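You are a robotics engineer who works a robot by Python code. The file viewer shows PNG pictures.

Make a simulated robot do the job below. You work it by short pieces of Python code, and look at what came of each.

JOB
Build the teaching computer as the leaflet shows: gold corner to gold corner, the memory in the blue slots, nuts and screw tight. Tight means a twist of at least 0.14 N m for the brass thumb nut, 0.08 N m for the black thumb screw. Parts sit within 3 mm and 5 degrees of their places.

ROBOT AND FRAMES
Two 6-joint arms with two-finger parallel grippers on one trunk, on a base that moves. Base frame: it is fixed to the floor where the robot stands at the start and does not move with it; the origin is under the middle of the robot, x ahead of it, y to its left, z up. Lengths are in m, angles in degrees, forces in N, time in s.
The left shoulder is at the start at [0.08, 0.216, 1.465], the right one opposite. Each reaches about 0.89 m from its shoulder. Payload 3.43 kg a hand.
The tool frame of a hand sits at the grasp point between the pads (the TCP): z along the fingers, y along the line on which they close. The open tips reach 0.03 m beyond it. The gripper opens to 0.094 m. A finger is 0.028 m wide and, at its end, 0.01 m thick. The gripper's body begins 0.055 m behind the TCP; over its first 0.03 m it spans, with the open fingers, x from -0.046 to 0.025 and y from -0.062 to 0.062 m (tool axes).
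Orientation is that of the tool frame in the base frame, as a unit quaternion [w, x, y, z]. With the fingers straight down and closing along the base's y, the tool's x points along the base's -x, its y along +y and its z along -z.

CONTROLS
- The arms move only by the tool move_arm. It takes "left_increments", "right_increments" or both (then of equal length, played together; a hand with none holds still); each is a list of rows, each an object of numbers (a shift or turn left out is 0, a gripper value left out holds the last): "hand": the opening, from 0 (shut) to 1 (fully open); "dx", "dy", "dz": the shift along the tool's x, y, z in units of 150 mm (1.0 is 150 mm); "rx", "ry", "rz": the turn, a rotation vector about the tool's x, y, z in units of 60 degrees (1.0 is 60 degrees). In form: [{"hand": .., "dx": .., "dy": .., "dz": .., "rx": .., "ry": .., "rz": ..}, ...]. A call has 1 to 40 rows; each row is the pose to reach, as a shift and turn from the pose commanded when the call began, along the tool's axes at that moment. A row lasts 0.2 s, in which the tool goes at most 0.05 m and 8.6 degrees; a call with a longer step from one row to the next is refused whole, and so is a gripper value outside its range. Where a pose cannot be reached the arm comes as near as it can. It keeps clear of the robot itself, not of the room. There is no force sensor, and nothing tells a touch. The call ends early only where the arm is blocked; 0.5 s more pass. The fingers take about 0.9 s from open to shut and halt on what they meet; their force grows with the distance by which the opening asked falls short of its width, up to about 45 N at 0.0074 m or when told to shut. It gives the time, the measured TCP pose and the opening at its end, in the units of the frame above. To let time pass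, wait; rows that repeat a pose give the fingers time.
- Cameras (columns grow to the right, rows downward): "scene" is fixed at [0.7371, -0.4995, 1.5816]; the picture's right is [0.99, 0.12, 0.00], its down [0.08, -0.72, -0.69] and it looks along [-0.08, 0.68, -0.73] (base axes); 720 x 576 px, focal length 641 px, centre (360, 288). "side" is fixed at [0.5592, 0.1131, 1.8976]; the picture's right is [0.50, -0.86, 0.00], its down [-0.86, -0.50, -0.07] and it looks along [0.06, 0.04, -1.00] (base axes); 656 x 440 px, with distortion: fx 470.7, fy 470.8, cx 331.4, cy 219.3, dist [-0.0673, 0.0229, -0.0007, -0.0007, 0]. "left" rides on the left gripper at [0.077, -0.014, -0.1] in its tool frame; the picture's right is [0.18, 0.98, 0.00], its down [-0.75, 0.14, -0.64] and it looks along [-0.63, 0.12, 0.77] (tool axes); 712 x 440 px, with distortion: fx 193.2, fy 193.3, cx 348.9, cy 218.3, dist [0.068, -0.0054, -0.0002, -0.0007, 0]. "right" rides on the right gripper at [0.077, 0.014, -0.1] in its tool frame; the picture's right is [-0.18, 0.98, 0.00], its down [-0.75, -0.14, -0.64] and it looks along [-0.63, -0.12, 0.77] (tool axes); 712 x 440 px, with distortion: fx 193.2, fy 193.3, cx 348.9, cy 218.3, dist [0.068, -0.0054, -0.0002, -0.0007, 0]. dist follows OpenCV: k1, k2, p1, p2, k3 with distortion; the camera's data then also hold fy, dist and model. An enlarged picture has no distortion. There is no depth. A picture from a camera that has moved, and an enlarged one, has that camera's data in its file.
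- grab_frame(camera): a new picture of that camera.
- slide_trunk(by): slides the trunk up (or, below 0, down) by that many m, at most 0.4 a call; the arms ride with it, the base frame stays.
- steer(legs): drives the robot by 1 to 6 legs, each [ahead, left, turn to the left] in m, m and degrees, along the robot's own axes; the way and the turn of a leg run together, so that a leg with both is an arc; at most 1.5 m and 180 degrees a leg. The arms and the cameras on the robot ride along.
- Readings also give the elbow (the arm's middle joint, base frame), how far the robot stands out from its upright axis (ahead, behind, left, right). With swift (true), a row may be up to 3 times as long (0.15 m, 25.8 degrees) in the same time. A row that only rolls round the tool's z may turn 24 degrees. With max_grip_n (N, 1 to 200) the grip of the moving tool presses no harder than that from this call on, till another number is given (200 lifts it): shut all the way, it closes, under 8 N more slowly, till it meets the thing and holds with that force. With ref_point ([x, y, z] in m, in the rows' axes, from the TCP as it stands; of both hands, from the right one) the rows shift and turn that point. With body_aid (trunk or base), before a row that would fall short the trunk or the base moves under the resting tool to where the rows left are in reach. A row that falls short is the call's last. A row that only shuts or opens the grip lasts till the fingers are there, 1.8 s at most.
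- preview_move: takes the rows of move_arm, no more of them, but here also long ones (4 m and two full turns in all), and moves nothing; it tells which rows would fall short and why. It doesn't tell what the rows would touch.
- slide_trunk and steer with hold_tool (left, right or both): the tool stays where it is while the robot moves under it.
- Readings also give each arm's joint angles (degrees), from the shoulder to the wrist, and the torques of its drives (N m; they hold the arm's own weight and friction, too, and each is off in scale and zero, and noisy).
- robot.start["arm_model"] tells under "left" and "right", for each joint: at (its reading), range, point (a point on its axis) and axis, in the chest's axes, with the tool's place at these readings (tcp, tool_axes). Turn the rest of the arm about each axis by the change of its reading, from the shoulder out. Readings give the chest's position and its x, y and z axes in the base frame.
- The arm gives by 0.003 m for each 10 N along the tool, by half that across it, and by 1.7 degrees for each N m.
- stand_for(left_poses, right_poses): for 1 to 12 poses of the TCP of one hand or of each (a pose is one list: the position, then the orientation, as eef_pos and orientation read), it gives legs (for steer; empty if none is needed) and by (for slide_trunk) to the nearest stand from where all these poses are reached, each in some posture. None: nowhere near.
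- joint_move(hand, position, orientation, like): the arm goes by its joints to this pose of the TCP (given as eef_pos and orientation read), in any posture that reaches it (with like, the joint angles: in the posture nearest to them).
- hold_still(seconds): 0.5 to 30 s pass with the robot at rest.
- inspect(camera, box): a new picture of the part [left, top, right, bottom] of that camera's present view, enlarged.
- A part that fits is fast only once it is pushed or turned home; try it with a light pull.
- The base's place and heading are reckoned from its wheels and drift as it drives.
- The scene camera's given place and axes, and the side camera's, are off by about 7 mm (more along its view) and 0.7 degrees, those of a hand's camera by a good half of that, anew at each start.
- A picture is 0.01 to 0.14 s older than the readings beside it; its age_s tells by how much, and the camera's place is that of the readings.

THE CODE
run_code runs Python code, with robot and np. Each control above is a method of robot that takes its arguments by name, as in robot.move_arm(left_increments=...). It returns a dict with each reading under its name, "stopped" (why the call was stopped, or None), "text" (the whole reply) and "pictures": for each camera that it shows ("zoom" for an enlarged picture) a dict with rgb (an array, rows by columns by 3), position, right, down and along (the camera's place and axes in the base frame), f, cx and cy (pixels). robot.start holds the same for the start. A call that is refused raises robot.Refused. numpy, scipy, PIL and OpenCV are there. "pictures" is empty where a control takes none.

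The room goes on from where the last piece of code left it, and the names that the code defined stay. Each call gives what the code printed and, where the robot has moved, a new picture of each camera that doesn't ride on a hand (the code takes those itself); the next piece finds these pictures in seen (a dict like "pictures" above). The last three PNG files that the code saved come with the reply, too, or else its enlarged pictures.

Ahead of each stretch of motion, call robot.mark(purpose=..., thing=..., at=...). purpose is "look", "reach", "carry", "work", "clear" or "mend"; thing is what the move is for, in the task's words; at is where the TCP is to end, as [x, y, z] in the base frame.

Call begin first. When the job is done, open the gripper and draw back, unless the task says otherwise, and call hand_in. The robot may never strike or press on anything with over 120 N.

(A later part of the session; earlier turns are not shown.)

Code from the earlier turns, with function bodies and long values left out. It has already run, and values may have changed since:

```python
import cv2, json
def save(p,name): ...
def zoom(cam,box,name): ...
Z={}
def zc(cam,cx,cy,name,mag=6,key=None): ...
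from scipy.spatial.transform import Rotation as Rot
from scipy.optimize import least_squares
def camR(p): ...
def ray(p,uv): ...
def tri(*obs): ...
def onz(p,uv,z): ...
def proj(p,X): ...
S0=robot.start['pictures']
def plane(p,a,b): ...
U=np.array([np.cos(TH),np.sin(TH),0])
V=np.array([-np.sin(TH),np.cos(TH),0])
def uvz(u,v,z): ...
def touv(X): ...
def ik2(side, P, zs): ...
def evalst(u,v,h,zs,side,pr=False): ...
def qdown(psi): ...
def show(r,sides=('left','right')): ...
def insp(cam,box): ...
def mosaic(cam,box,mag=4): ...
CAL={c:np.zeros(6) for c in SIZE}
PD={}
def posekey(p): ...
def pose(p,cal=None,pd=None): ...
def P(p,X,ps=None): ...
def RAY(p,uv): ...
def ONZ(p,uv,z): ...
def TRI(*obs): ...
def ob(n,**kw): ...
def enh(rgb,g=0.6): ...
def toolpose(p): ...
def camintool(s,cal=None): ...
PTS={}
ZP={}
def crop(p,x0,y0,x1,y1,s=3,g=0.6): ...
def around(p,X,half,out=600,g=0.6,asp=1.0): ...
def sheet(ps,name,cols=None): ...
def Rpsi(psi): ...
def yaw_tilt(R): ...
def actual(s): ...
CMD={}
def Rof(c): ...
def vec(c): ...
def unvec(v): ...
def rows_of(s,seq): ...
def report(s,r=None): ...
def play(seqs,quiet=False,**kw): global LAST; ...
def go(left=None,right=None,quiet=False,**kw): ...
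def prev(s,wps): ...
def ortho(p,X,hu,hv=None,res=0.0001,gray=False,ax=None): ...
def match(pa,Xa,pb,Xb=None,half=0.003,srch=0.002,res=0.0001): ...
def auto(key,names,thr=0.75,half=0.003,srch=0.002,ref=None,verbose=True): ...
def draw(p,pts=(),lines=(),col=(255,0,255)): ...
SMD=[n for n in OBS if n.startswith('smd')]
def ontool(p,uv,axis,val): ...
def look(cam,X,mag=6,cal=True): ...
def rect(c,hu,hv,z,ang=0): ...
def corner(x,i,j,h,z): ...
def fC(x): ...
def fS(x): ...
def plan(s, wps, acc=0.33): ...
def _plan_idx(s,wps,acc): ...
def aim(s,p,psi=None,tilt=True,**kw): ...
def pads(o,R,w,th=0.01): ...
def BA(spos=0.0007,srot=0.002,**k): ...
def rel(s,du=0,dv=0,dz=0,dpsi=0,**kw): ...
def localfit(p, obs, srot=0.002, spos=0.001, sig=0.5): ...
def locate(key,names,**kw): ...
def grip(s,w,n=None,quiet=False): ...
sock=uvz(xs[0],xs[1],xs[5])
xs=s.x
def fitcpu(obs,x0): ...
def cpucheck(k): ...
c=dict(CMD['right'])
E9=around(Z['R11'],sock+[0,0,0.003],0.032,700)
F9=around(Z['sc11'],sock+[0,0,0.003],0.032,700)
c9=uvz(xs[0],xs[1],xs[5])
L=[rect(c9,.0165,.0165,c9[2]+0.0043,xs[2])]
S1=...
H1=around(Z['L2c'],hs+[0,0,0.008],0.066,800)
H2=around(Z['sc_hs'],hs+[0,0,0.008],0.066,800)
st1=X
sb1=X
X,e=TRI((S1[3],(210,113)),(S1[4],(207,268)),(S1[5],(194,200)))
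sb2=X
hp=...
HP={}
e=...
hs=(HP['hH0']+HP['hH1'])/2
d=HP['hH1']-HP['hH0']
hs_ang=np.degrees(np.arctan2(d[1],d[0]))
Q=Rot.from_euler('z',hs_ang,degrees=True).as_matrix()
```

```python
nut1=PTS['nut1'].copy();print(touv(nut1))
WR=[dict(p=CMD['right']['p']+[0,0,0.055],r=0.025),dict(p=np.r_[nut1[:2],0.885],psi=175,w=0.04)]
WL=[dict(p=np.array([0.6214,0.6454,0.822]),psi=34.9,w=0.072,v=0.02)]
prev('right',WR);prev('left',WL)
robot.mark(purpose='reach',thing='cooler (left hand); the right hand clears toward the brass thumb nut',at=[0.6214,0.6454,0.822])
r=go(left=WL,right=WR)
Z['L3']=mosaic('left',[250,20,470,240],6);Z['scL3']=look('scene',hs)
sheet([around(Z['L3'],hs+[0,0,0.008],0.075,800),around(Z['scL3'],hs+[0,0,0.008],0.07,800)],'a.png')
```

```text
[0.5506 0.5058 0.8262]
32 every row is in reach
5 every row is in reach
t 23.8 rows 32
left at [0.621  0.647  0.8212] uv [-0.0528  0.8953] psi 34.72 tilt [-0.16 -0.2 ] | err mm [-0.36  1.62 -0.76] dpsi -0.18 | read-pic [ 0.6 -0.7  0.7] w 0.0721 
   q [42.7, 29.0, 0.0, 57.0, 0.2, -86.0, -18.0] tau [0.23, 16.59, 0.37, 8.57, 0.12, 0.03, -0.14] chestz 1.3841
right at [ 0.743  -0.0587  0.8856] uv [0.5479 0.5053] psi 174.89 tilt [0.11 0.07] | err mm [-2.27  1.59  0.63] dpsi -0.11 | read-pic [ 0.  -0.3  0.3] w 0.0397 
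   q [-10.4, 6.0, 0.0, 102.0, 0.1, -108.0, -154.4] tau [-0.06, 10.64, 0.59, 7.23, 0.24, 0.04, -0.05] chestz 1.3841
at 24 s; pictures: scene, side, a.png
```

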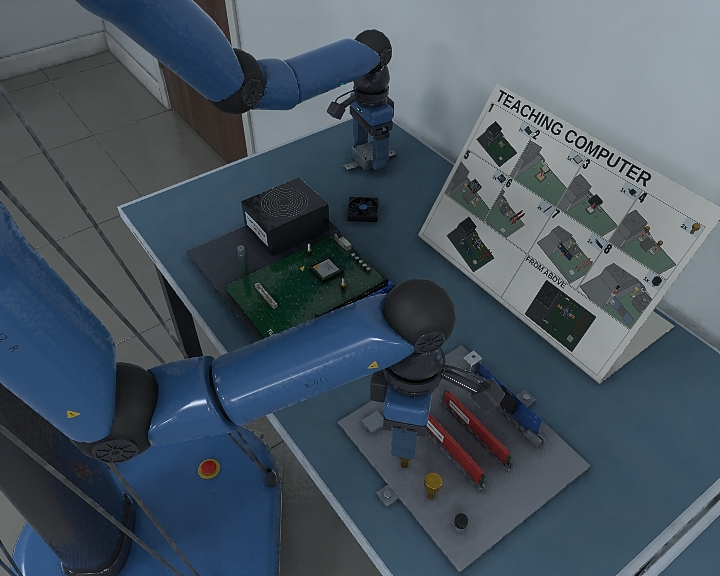

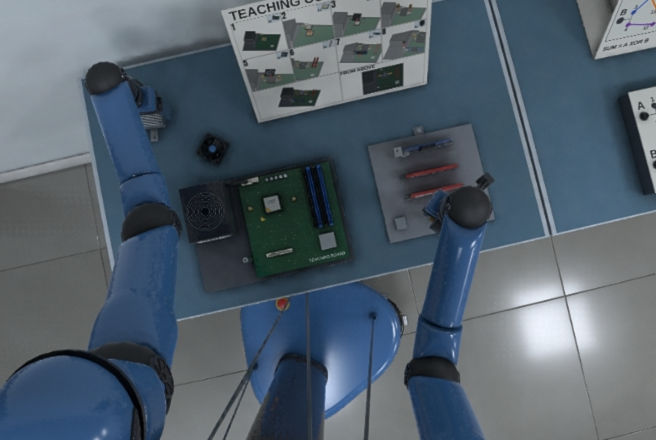

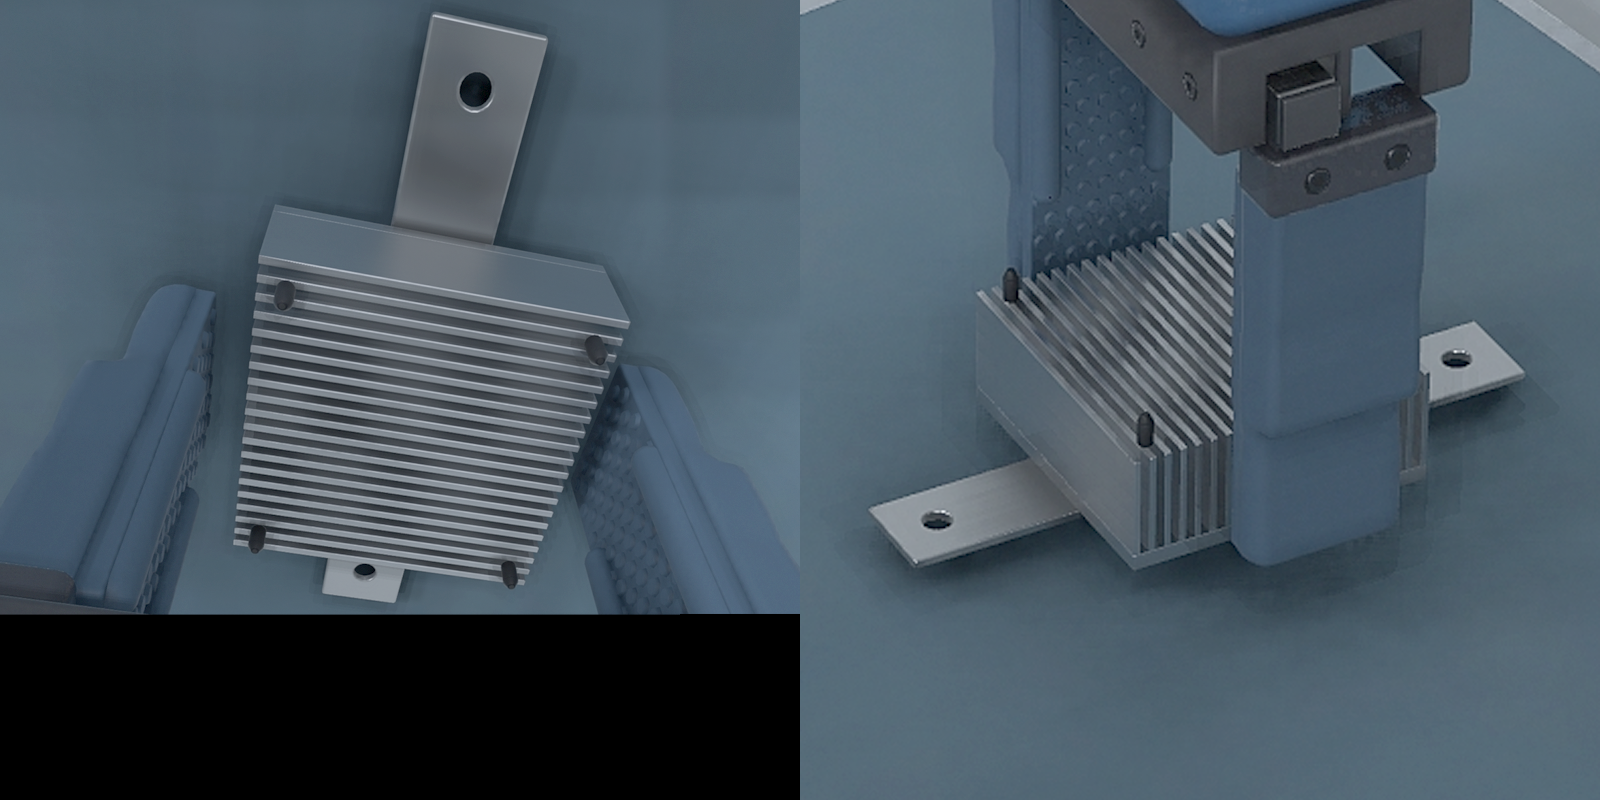

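```python
G=around(Z['L3'],hs+[0,0,0.008],0.075,800);Z['L3g']=G
for n in('hT0','hT1','hT2','hT3','hH0','hH1'): ob(n,H1=hp[n][0],H2=hp[n][1])
for n,uv in dict(hH0=(476,91),hH1=(365,571),hT0=(258,259),hT1=(630,321),hT2=(525,586),hT3=(234,545)).items(): ob(n,L3g=uv)
BA(verbose=False);oL,RL=toolpose(G)
for n in('hH0','hH1','hT0','hT1','hT2','hT3'): print(n,(1000*RL.T@(PTS[n]-oL)).round(2))
print(oL,yaw_tilt(RL),CMD['left'])
r=grip('left',0.0,30)
mid=(sb1+sb2)/2
W=[dict(p=CMD['left']['p']*[1,1,0]+[0,0,0.905],r=0.04),dict(p=np.r_[mid[:2],0.905],psi=-47.1,r=0.025),dict(p=np.r_[mid[:2],0.869],v=0.015)]
prev('left',W)
```

```text
hH0 [52.05  0.25 35.46]
hH1 [-51.71   0.68  35.11]
hT0 [ 28.53 -28.88  13.36]
hT1 [29.35 29.05 13.13]
hT2 [-29.57  29.91  14.26]
hT3 [-29.29 -28.48  13.85]
[0.6218 0.6463 0.8205] (np.float64(34.62785756160014), array([-0.2011, -0.2044])) {'p': array([0.6214, 0.6454, 0.822 ]), 'psi': 34.9, 'w': 0.072, 't': array([0., 0.])}
t 25.1 rows 1
left at [0.6213 0.6473 0.8215] uv [-0.0528  0.8957] psi 34.71 tilt [-0.26 -0.21] | err mm [-0.14  1.93 -0.45] dpsi -0.19 | read-pic [ 0.5 -0.7  0.7] w 0.0573 
   q [42.8, 29.2, 0.0, 56.8, 0.3, -86.1, -18.1] tau [0.5, 17.07, 0.11, 7.71, 0.27, 0.01, -0.18] chestz 1.3841
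16 every row is in reach
at 25 s; pictures: scene, side
```

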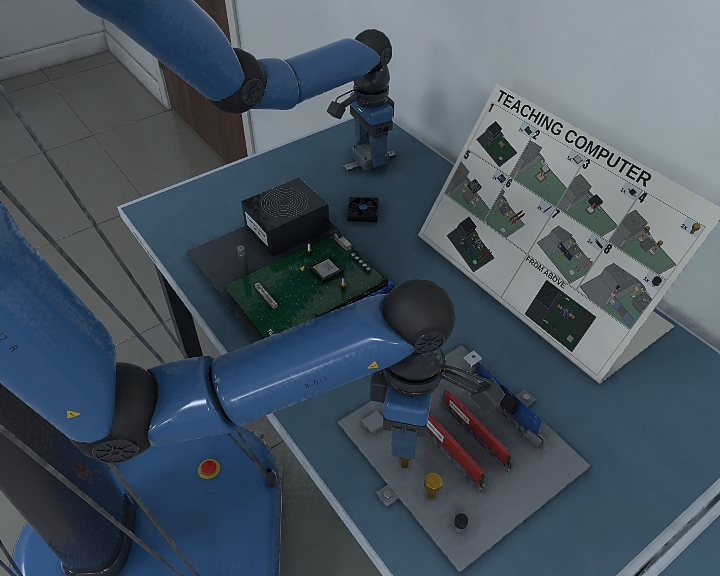

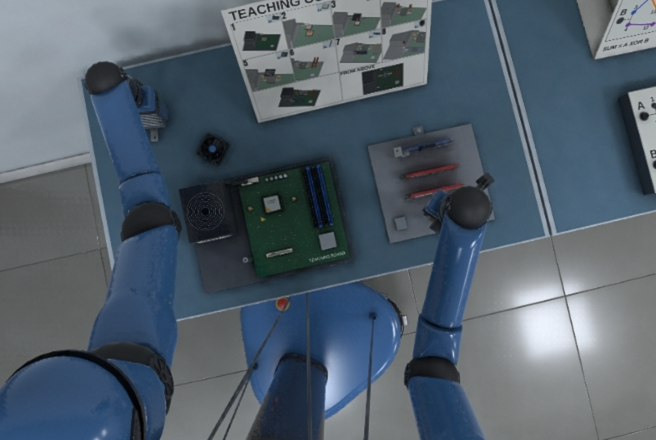

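```python
robot.mark(purpose='carry',thing='cooler',at=[float(mid[0]),float(mid[1]),0.849])
r=go(left=W)
Z['L4']=mosaic('left',[200,10,500,235],6);Z['scL4']=look('scene',mid+[0,0,0.025],5)
o,R=locate('L4',SMD,srch=0.003)
G4=around(Z['L4'],mid+[0,0,0.025],0.08,800);F4=around(Z['scL4'],mid+[0,0,0.025],0.065,800)
sheet([G4,F4],'a.png')
```

```text
t 28.7 rows 16
left at [0.5839 0.2839 0.8689] uv [0.1884 0.6214] psi -47.22 tilt [-0.02  0.01] | err mm [-0.29  1.36 -0.1 ] dpsi -0.12 | read-pic [ 0.1 -0.   0.6] w 0.0573 
   q [0.8, -10.6, 0.0, 116.9, 0.0, -106.4, -58.0] tau [-0.12, 5.52, 0.13, 9.31, 0.04, 0.05, -0.11] chestz 1.3841
L4 44 mean shift mm [-0.52  0.63] sd [0.11 0.13] []
localfit n 44 rms 0.12 corr [0.13 0.26 0.11] [ 0.49 -1.13  0.59] tool uvz [0.1891 0.6209 0.8691] yaw/tilt -47.11 [0.11 0.28]
at 29 s; pictures: scene, side, a.png
```

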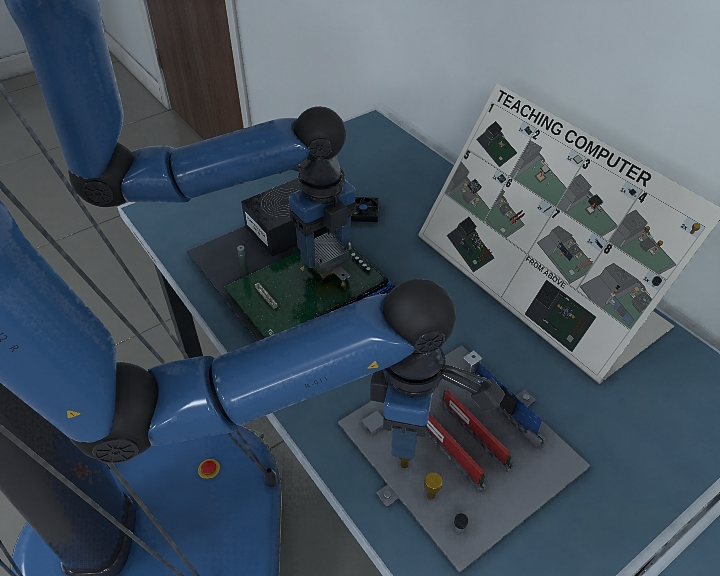

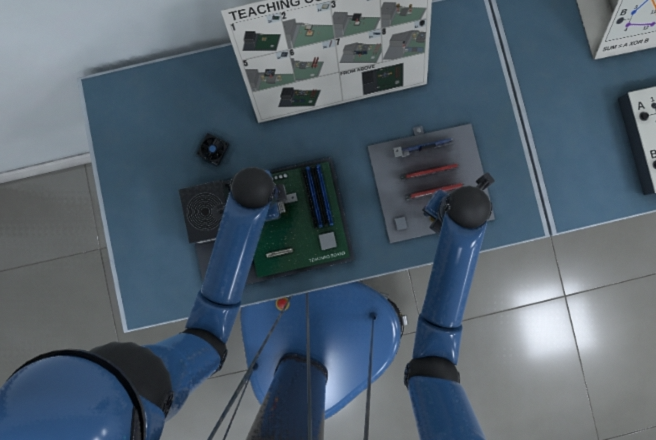

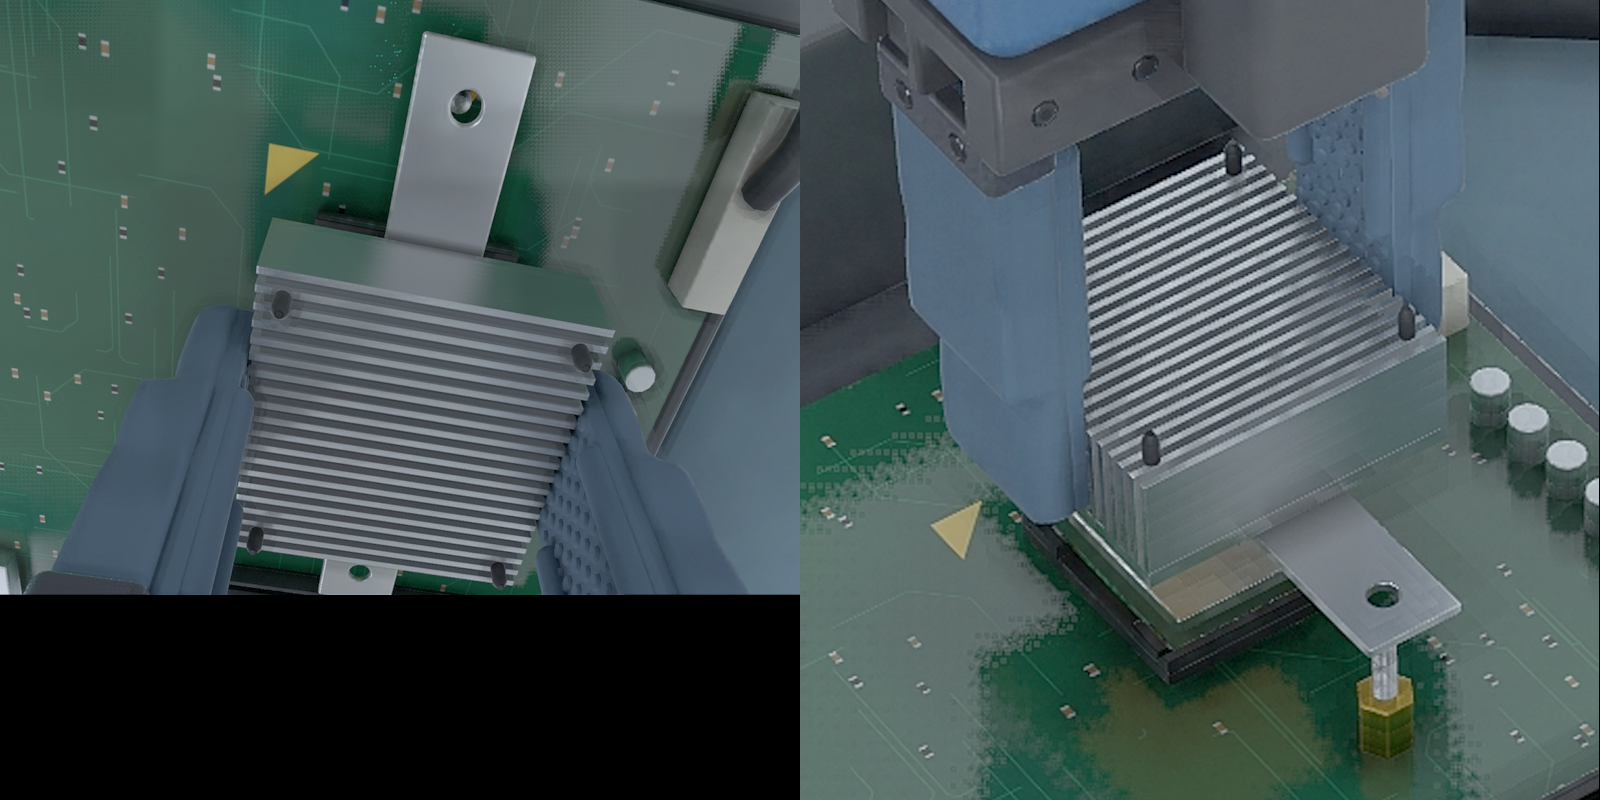

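```python
rw=BA(verbose=False);print({c:(np.degrees(v[:3]).round(2),(1000*v[3:]).round(1)) for c,v in CAL.items()},ZP)
st1,e=TRI((S1[0],(198,198)),(S1[1],(192,92)));sb1,e=TRI((S1[0],(217,137)),(S1[1],(203,268)),(S1[2],(192,203)));sb2,e=TRI((S1[3],(210,113)),(S1[4],(207,268)),(S1[5],(194,200)))
mid=(sb1+sb2)/2;print(touv(st1),touv(sb1),touv(sb2))
h2,e=TRI((G4,(360,572)),(F4,(583,595)));print('hole2',touv(h2),e)
for n,a,b in[('T0',(256,269),None),('T2',(513,587),(646,336)),('P1',(584,362),(434,140)),('P2',(500,580),(607,305)),('P3',(254,546),(351,429))]:
    if b: X,e=TRI((G4,a),(F4,b));print(n,touv(X),e)
o,R=toolpose(G4);print('tool',touv(o),yaw_tilt(R))
h1=ONZ(G4,(465.5,106),h2[2]);print('hole1',touv(h1))
print('off1',1000*touv(h1-st1),'off2',1000*touv(h2-sb2))
def circ(c,r,n=48): return [np.array(c)+r*(np.cos(a)*U+np.sin(a)*V) for a in np.linspace(0,2*np.pi,n+1)]
L=[circ(h1,0.0026),circ(h2,0.0026)]
sheet([draw(around(Z['L4'],h1,0.01,400),[st1],L),draw(around(Z['L4'],h2,0.01,400),[],L),draw(around(Z['scL4'],h2,0.01,400),[],L)],'a.png')
```

```text
{'scene': (array([ 0.51, -0.  , -0.19]), array([-1.9, -0.4,  1.8])), 'side': (array([-0.47,  0.12, -0.02]), array([ 2.4,  2.1, -2.9])), 'left': (array([ 0.03,  0.  , -0.12]), array([-4.2,  1.3, -6.4])), 'right': (array([-0.11,  0.02,  0.11]), array([ 1.2,  3.3, -3. ]))} {'board': np.float64(0.8008098531880841), 'lid': np.float64(0.797380857294599)}
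[0.1373 0.6205 0.8257] [0.1372 0.6205 0.8113] [0.2417 0.6206 0.8114]
hole2 [0.2407 0.6213 0.8326] [0.05, 0.05]
T2 [0.2177 0.6501 0.8556] [0.06, 0.06]
P1 [0.1634 0.6454 0.8606] [0.61, 0.61]
P2 [0.2124 0.6457 0.8602] [0.51, 0.51]
P3 [0.2124 0.5968 0.8604] [0.38, 0.38]
tool [0.1888 0.6209 0.8691] (np.float64(-47.14271756882255), array([-0.0394,  0.0807]))
hole1 [0.1364 0.6206 0.8326]
off1 [-0.9725  0.1048  6.8418] off2 [-1.0046  0.6617 21.152 ]
at 29 s; pictures: a.png
```

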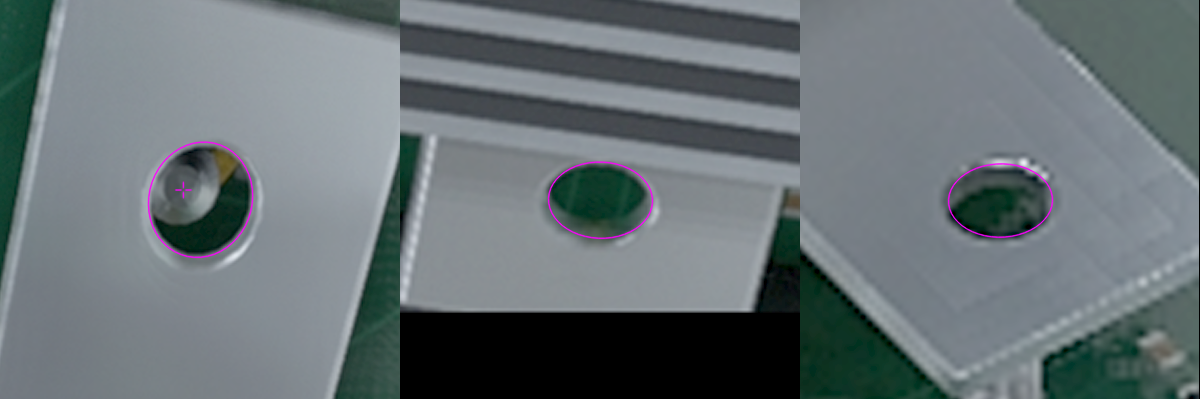

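```python
r=go(left=[rel('left',0.0009,-0.00045,-0.003,-0.25,v=0.004,r=0.001),rel('left',0.0009,-0.00045,-0.0095,-0.25,v=0.004)])
def hscheck(k):
    Z['L'+k]=mosaic('left',[200,10,500,235],6);Z['scL'+k]=look('scene',mid+[0,0,0.015],5)
    o,R=locate('L'+k,SMD,srch=0.003)
    o4,R4=toolpose(G4);a=o+R@R4.T@(h1-o4);b=o+R@R4.T@(h2-o4);print('holes',1000*touv(a-sb1),1000*touv(b-sb2))
    L=[circ(a,0.0026),circ(b,0.0026)]
    sheet([draw(around(Z['L'+k],a,0.012,500),[st1],L),draw(around(Z['scL'+k],mid+[0,0,0.012],0.06,500,asp=1.6),[],L)],'a.png')
hscheck('5')
```

```text
t 29.6 rows 3
left at [0.5846 0.2833 0.8593] uv [0.1893 0.6215] psi -47.12 tilt [-0.08 -0.05] | err mm [ 0.13  1.74 -0.18] dpsi 0.23 | read-pic [-0.1 -2.1  0.1] w 0.0573 
   q [0.5, -10.8, 0.0, 115.2, 0.0, -104.6, -57.7] tau [0.46, 5.27, 0.13, 9.33, 0.17, 0.05, -0.19] chestz 1.384
L5 43 mean shift mm [-0.64  0.82] sd [0.08 0.07] []
localfit n 43 rms 0.1 corr [0.05 0.16 0.01] [ 0.3  -1.28  0.  ] tool uvz [0.1902 0.6207 0.8591] yaw/tilt -47.11 [-0.03  0.11]
holes [ 0.5023 -0.1894 11.2975] [ 0.3729  0.4788 11.1112]
at 30 s; pictures: scene, side, a.png
```

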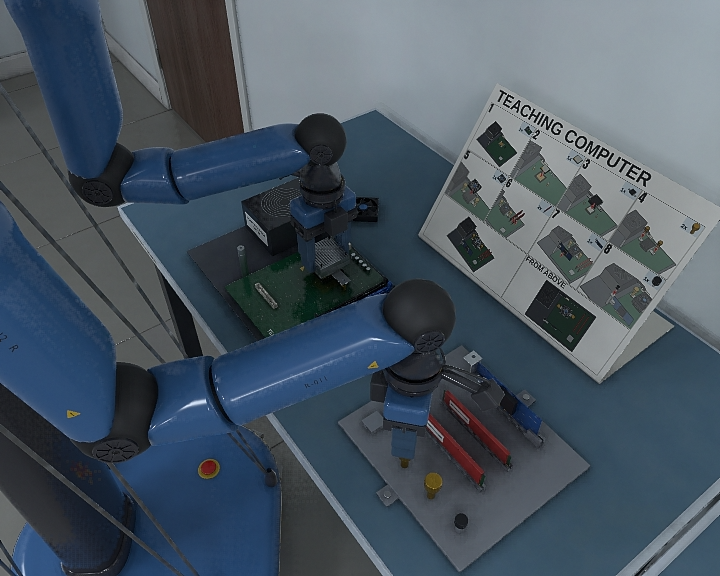

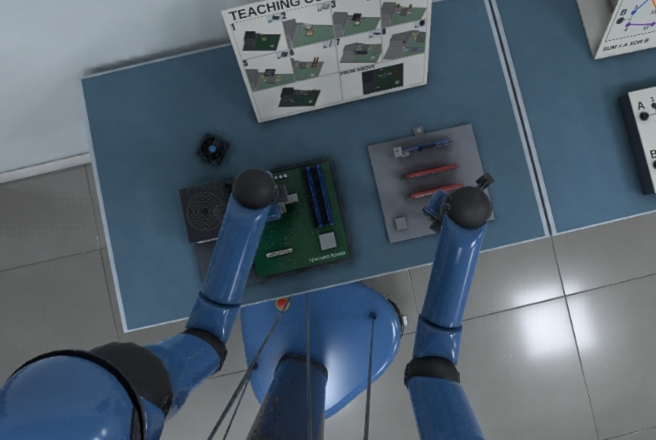

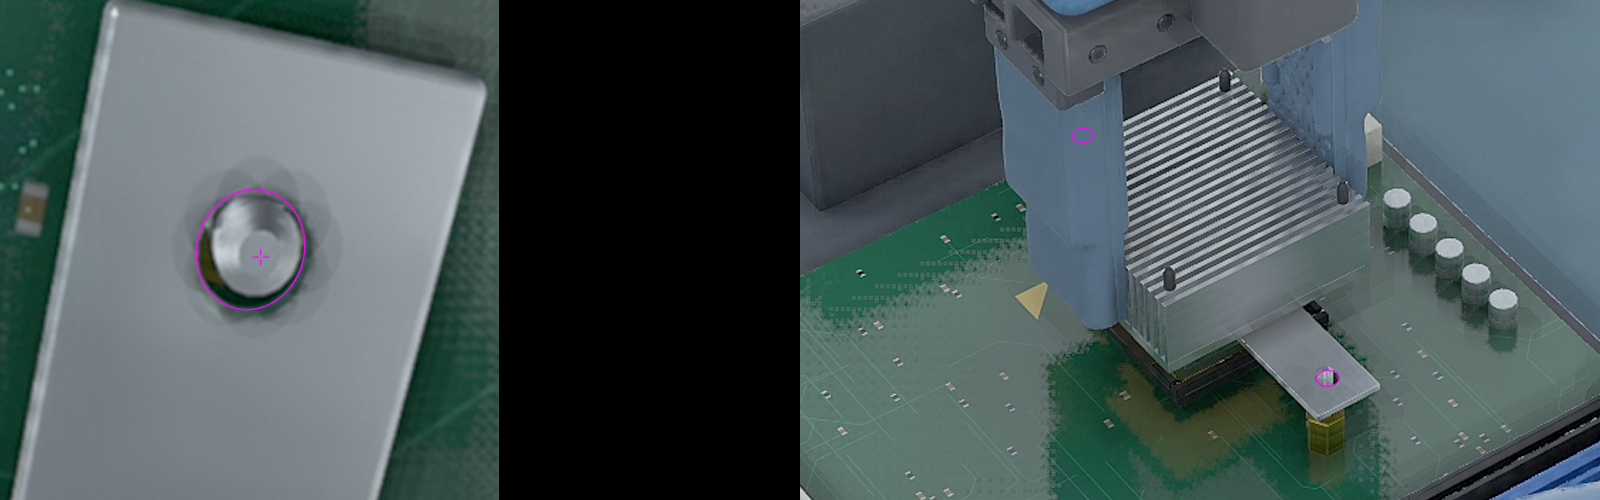

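```python
r=go(left=[rel('left',-0.0003,-0.0001,-0.0118,0,v=0.005)])
hscheck('6')
```

```text
t 30.5 rows 3
left at [0.5844 0.282  0.8508] uv [0.1901 0.6204] psi -47.11 tilt [-0.1   0.16] | err mm [0.14 0.25 3.11] dpsi 0.24 | read-pic [ 0.4 -1.   0.7] w 0.0573 
   q [0.5, -11.0, 0.0, 113.8, 0.1, -102.9, -57.7] tau [0.21, 4.4, 0.3, 6.37, 0.44, 0.21, -0.17] chestz 1.3851
L6 40 mean shift mm [0.04 0.18] sd [0.15 0.13] []
localfit n 40 rms 0.08 corr [ 0.05 -0.04 -0.01] [-0.21 -0.5  -0.4 ] tool uvz [0.1903 0.62   0.8504] yaw/tilt -47.12 [-0.05  0.12]
holes [ 0.6355 -0.8985  2.5933] [ 0.5062 -0.2458  2.4313]
at 31 s; pictures: scene, side, a.png
```

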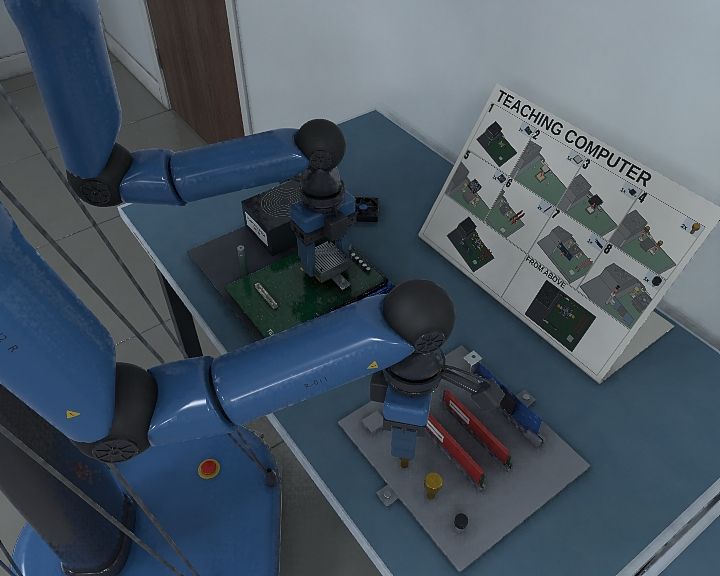

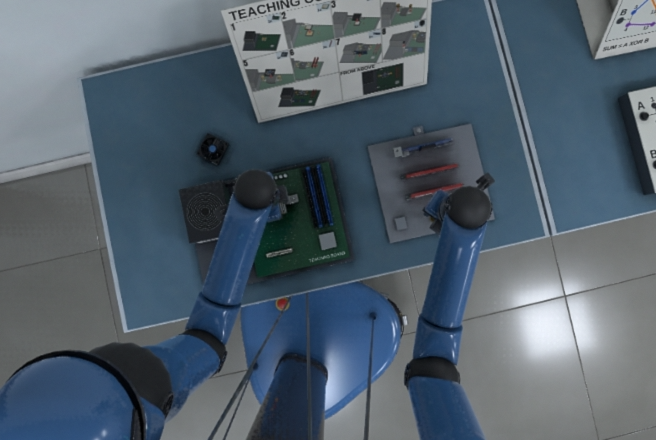

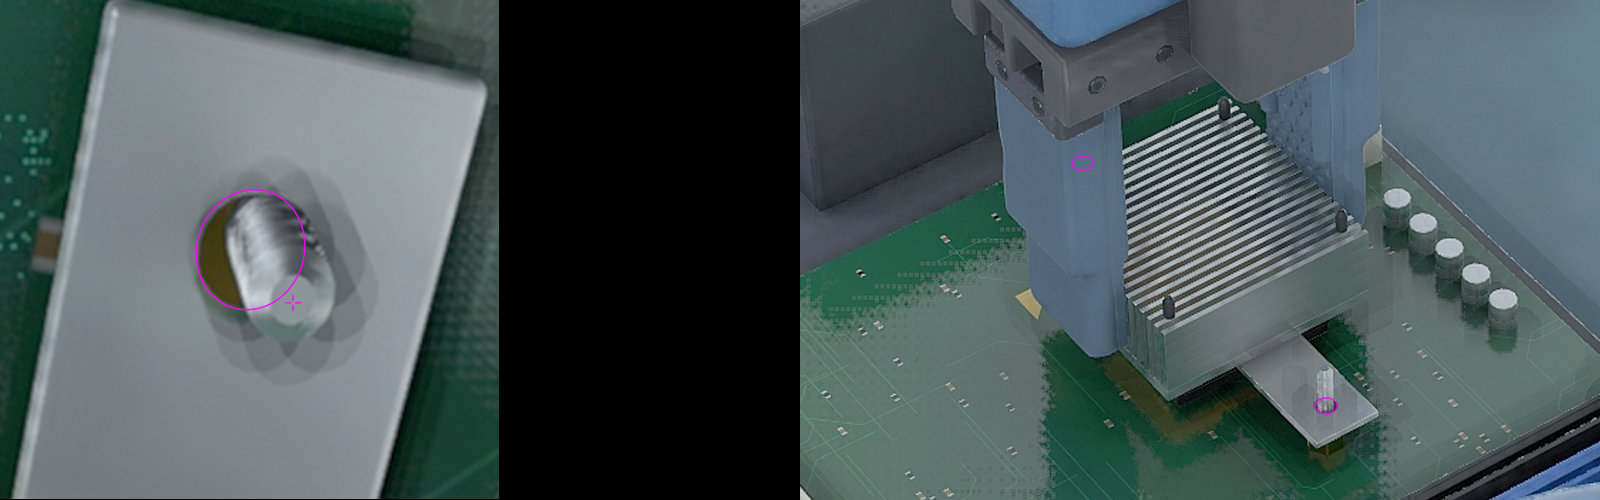

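```python
Z['leafT']=insp('scene',[505,267,625,363])
sheet([crop(Z['leafT'],120,100,560,540,2,0.5)],'a.png')
Z['sc_fan2']=look('scene',PTS['fan4'])
sheet([enh(ortho(Z['L1'],PTS['fan4'],0.04,res=0.00016),0.4),enh(ortho(Z['si_fan'],PTS['fan4'],0.04,res=0.00016),0.4)],'b.png')
```

```text
at 31 s; pictures: a.png, b.png
```

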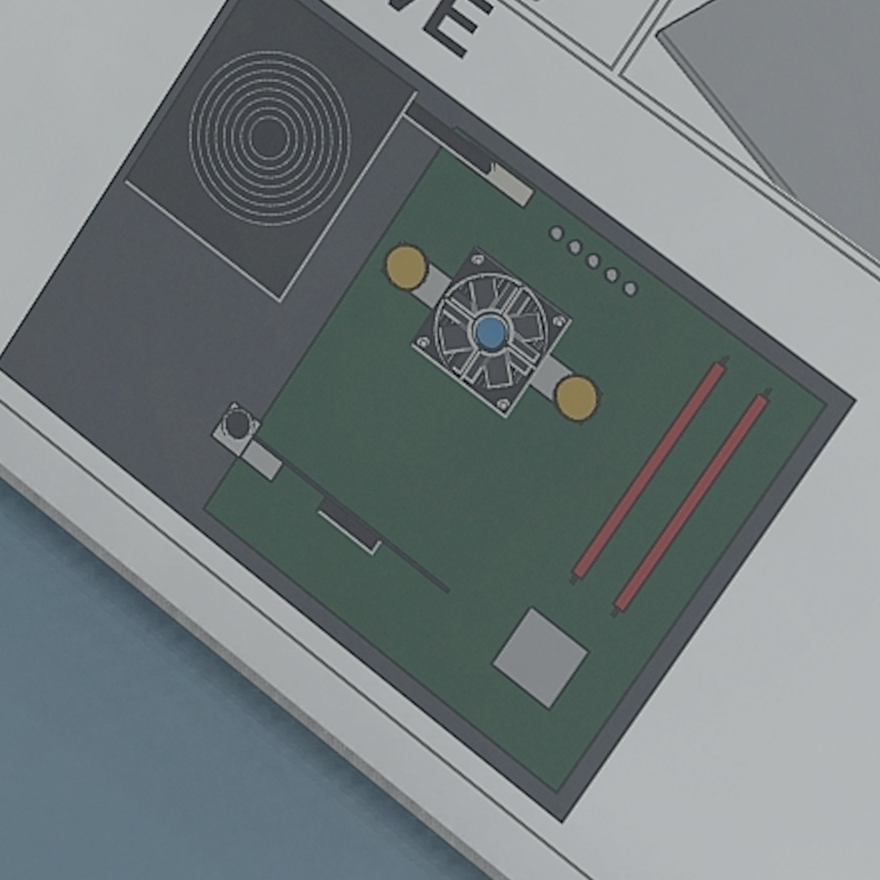

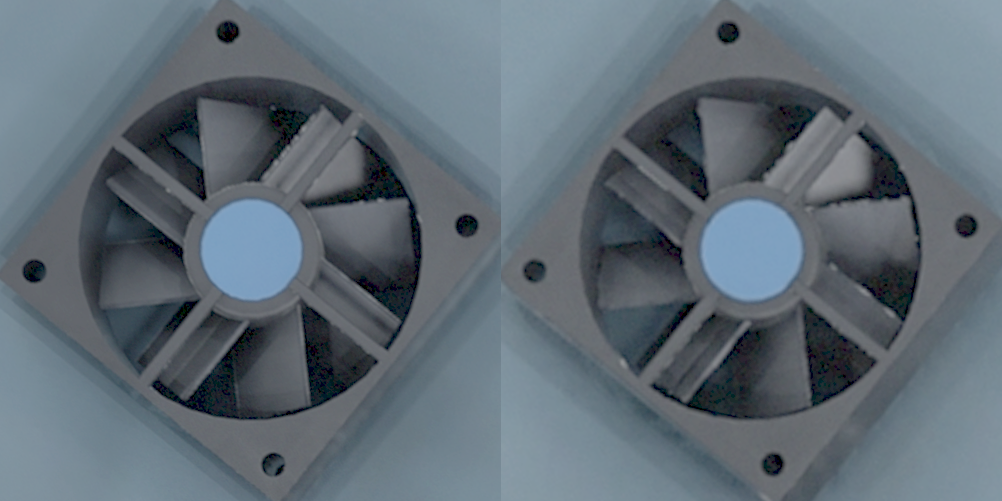

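```python
im=crop(Z['leafT'],120,100,560,540,2,0.5)['rgb']
src=np.float32([(478,259),(559,321),(503,405),(423,342)]);k=245/24.5*0.8
dst=np.float32([(300-245*.9,300-245*.9),(300+245*.9,300-245*.9),(300+245*.9,300+245*.9),(300-245*.9,300+245*.9)])
w=cv2.warpPerspective(im,cv2.getPerspectiveTransform(src,dst),(600,600),flags=cv2.INTER_LANCZOS4)
ex=np.array([np.cos(np.radians(3.85)),np.sin(np.radians(3.85)),0]);ey=np.array([-ex[1],ex[0],0])
f2=enh(ortho(Z['si_fan'],PTS['fan4']-[0,0,0.003],0.0333,res=0.000111,ax=(ex,ey)),0.35)
f3=enh(ortho(Z['L1'],PTS['fan4']-[0,0,0.003],0.0333,res=0.000111,ax=(ex,ey)),0.35)
sheet([w,f2,f3],'a.png')
```

```text
at 31 s; pictures: a.png
```

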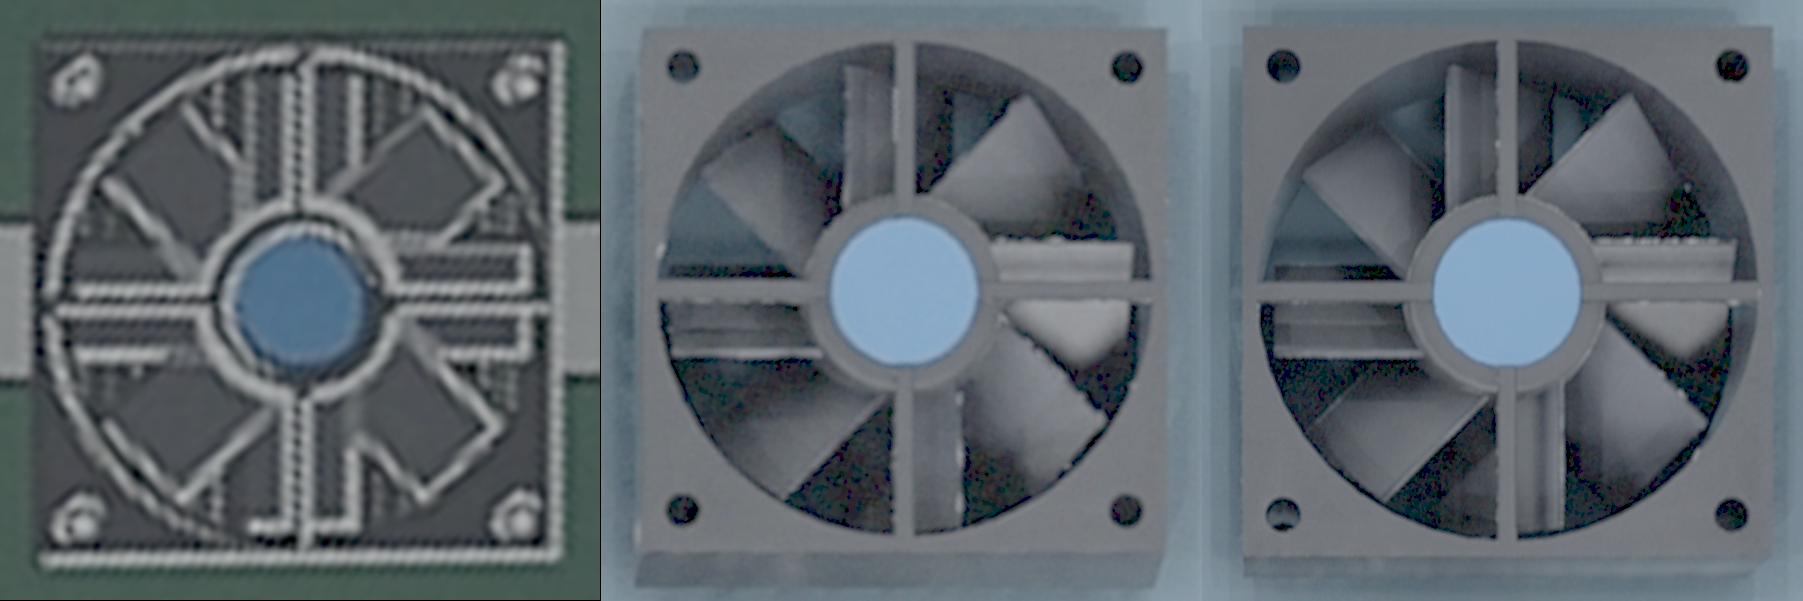

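```python
Z['R12']=mosaic('right',[200,20,520,230],5)
Z['sc12']=look('scene',nut1)
sheet([Z['R12']],'a.png')
sheet([around(Z['R12'],nut1-[0,0,0.015],0.03,600),around(Z['sc_cpu'],nut1-[0,0,0.015],0.03,600),around(Z['R2'],nut1-[0,0,0.015],0.03,600)],'b.png')
```

```text
at 31 s; pictures: a.png, b.png
```

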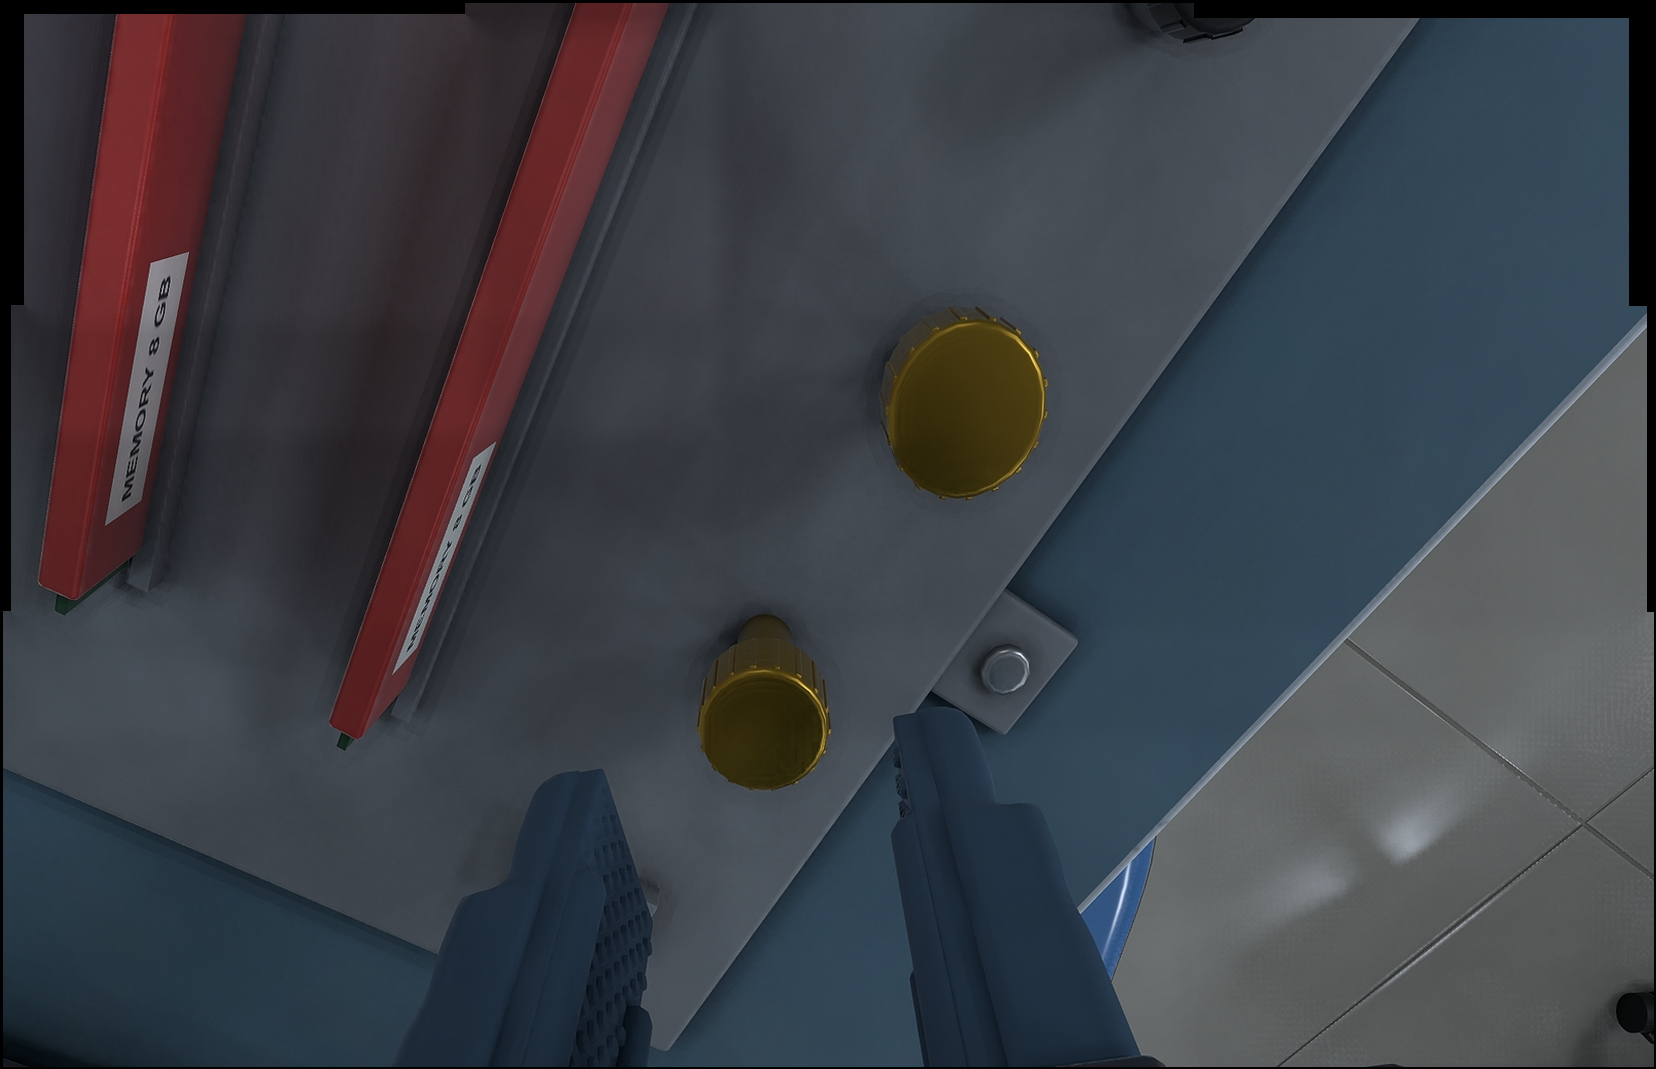

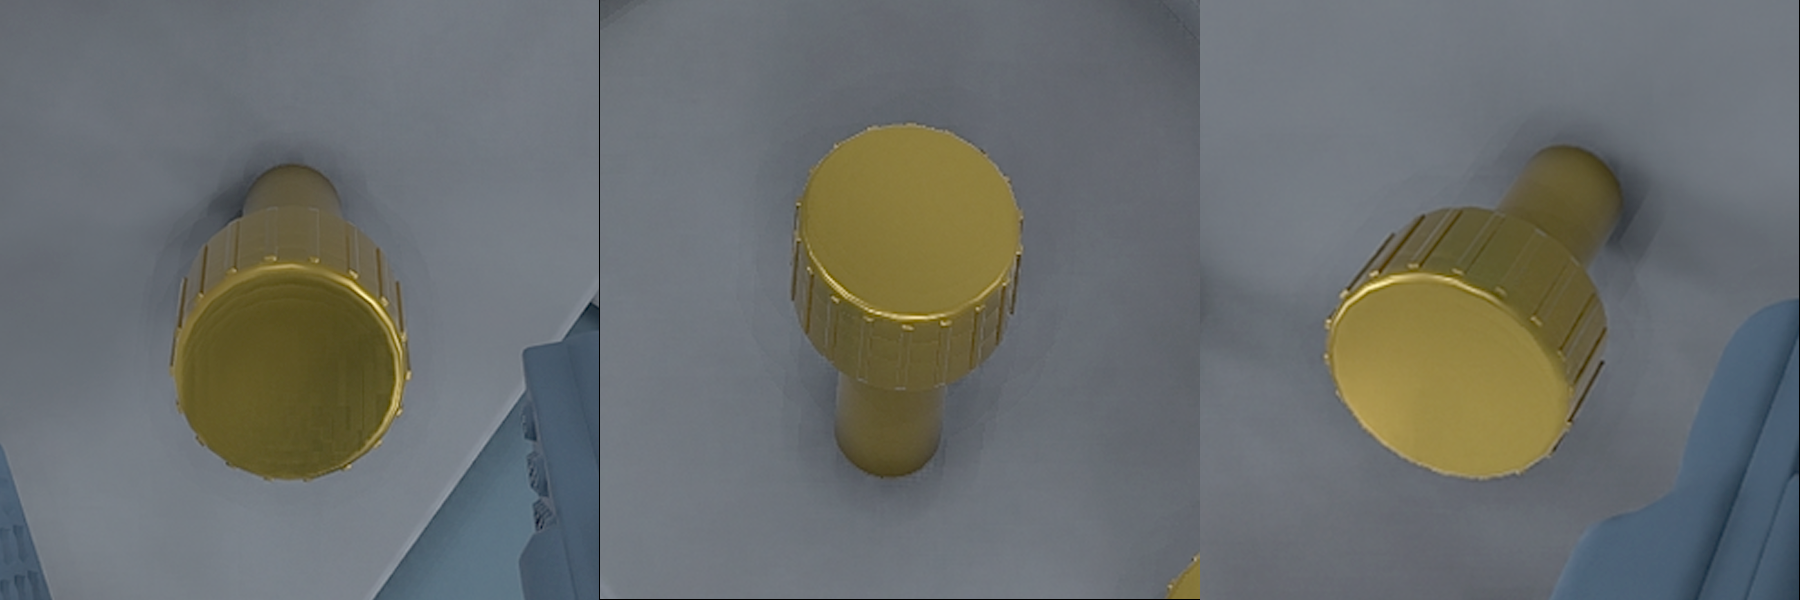

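```python
ob('nut1',R12=(764,729));ob('nut2',R12=(966,409));ob('boltF',R12=(1006,670));ob('l1TL',R12=(393,674));ob('l1TR',R12=(474,458));ob('l1BR',R12=(495,443))
ob('l2TL',R12=(106,525));ob('l2BL',R12=(140,503));ob('l2TR',R12=(151,264));ob('l2BR',R12=(189,252))
rw=BA(verbose=False);print(rw['R12'].round(1).tolist(),PD[posekey(Z['R12'])])
from scipy.ndimage import map_coordinates,gaussian_filter1d
def chan(p,kind):
    im=p['rgb'].astype(np.float32)+4;s=im.sum(2)
    if kind=='gold': return (im[...,0]-im[...,2])/s*3
    if kind=='dark': return -np.log(s)
    if kind=='bright': return np.log(s)
    if kind=='red': return (im[...,0]-im[...,1])/s*3
    if kind=='green': return (im[...,1]-0.5*im[...,0]-0.5*im[...,2])/s*3
    if kind=='blue': return (im[...,2]-im[...,0])/s*3
def edgefit(items,x0,scale,prior=None,srch=(0.002,0.001,0.0006,0.0005),thr=0.08,verbose=True):
    # items: (pic, channel, fn) ; fn(x,o) -> points Nx3, inward points Nx3 (give the side on which the channel is high), tangent points Nx3
    x=np.array(x0,float);CH=[chan(p,k) for p,k,fn in items];PS=[pose(p) for p,k,fn in items]
    for sr in srch:
        M=[]
        for (p,k,fn),C_,ps in zip(items,CH,PS):
            A,Iw,T=fn(x,ps[0]);a=P(p,A,ps);t=P(p,T,ps)-a;t/=np.linalg.norm(t,axis=1)[:,None];n=np.stack([-t[:,1],t[:,0]],1)
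            n*=np.where(((P(p,Iw,ps)-a)*n).sum(1)>0,1,-1)[:,None]
            ppm=p['f']/((A.mean(0)-ps[0])@ps[1][:,2]);ss=np.arange(-sr*ppm-4,sr*ppm+4.01,0.25)
            prof=np.mean([map_coordinates(C_,[a[:,1,None]+n[:,1,None]*ss+t[:,1,None]*q,a[:,0,None]+n[:,0,None]*ss+t[:,0,None]*q],order=1,mode='nearest') for q in(-1.5,0,1.5)],0)
            g=gaussian_filter1d(prof,3.5,axis=1,order=1)*3.5*2.5;g[:,:14]=0;g[:,-14:]=0;j=g.argmax(1);ok=(g.max(1)>thr)&(j>14)&(j<len(ss)-15)
            M.append((a+n*ss[j][:,None],n,ok,ppm))
        def f(x):
            out=[(((P(p,fn(x,ps[0])[0],ps)-m)*n).sum(1)/ppm*1e4)[ok] for (p,k,fn),ps,(m,n,ok,ppm) in zip(items,PS,M)]
            if prior is not None: out.append((x-np.array(x0))/np.array(prior))
            return np.concatenate(out)
        s=least_squares(f,x,x_scale=scale,loss='cauchy',f_scale=1.0);x=s.x
    if verbose: print('edgefit',x.round(5),'n',[(int(m[2].sum()),len(m[2])) for m in M],'mad mm',(np.median(np.abs(s.fun))/10).round(3))
    return x
def cyl(c,r,z0,z1,o,parts='tbs',zs=None,ax=None,n=25):
    c=np.array([c[0],c[1],0.]);d=o[:2]-c[:2];ph=np.arctan2(d[1],d[0]);A=[];I=[];T=[]
    def pt(a,z,rr=r): 
        q=c+np.array([rr*np.cos(a),rr*np.sin(a),z])
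        if ax is not None: q=q+np.array([ax[0],ax[1],0])*(z-ax[2])
        return q
    al=np.arccos(min(0.9,r/np.linalg.norm(d)))
    for key,base,z,span in(('t',ph+np.pi,z1,np.pi-al),('b',ph,z0,al)):
        if key in parts:
            for a in base+np.linspace(-1,1,n)*span*0.92: A.append(pt(a,z));I.append(pt(a,z,r*0.8));T.append(pt(a+0.01,z))
    if 's' in parts:
        za,zb=zs or (z0,z1)
        for sg in(-1,1):
            for z in np.linspace(za+0.001,zb-0.001,8): A.append(pt(ph+sg*al,z));I.append(pt(ph+sg*al,z,r*0.8));T.append(pt(ph+sg*al,z+1e-4))
    return np.array(A),np.array(I),np.array(T)
def cat(*L): return tuple(np.concatenate([l[i] for l in L]) for i in range(3))
# x: cx,cy,ztop,Rknob,Rstem,H
def nutfn(x,o): return cat(cyl(x[:2],x[3],x[2]-0.014,x[2]-0.0004,o,'ts'),cyl(x[:2],x[4],x[2]-x[5],0,o,'b'))
nut1=PTS['nut1'].copy()
xn=edgefit([(Z[k],'gold',nutfn) for k in('R12','sc_cpu','R2')],[nut1[0],nut1[1],nut1[2],0.011,0.0053,0.042],[1]*6)
print(touv(np.r_[xn[:3]]),touv(nut1))
def nutlines(c,zt,Rk=None,Rs=None,H=None):
    Rk=Rk or NUT[0];Rs=Rs or NUT[1];H=H or NUT[2]
    return [circ([c[0],c[1],zt],Rk),circ([c[0],c[1],zt-0.015],Rk),circ([c[0],c[1],zt-H],Rs)]
NUT=xn[3:].copy();L=nutlines(xn[:2],xn[2])
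sheet([draw(around(Z[k],nut1-[0,0,0.015],0.03,500),lines=L) for k in('R12','sc_cpu','R2')],'b.png')
o,R=toolpose(Z['R12']);print('tool',o,yaw_tilt(R),'cmd',CMD['right'])
```

```text
[[0.1, 0.3], [-0.4, 0.5], [0.1, 0.3], [-0.3, -0.3], [-0.7, 0.5], [0.7, -1.1], [-0.1, 0.3], [0.6, -0.1], [0.5, -0.2], [-0.2, -0.5]] [-0.0023 -0.0004 -0.0026  0.0002 -0.0004 -0.0003]
edgefit [ 0.7454 -0.0601  0.8264  0.0112  0.0053  0.0411] n [(66, 66), (66, 66), (66, 66)] mad mm 0.084
[0.5505 0.5061 0.8264] [0.5504 0.5061 0.8261]
tool [ 0.743  -0.0594  0.8851] (np.float64(174.63375752094103), array([-0.0382, -0.01  ])) cmd {'p': array([ 0.7452, -0.0603,  0.885 ]), 'psi': 175.0, 'w': 0.04, 't': array([0., 0.])}
at 31 s; pictures: b.png
```

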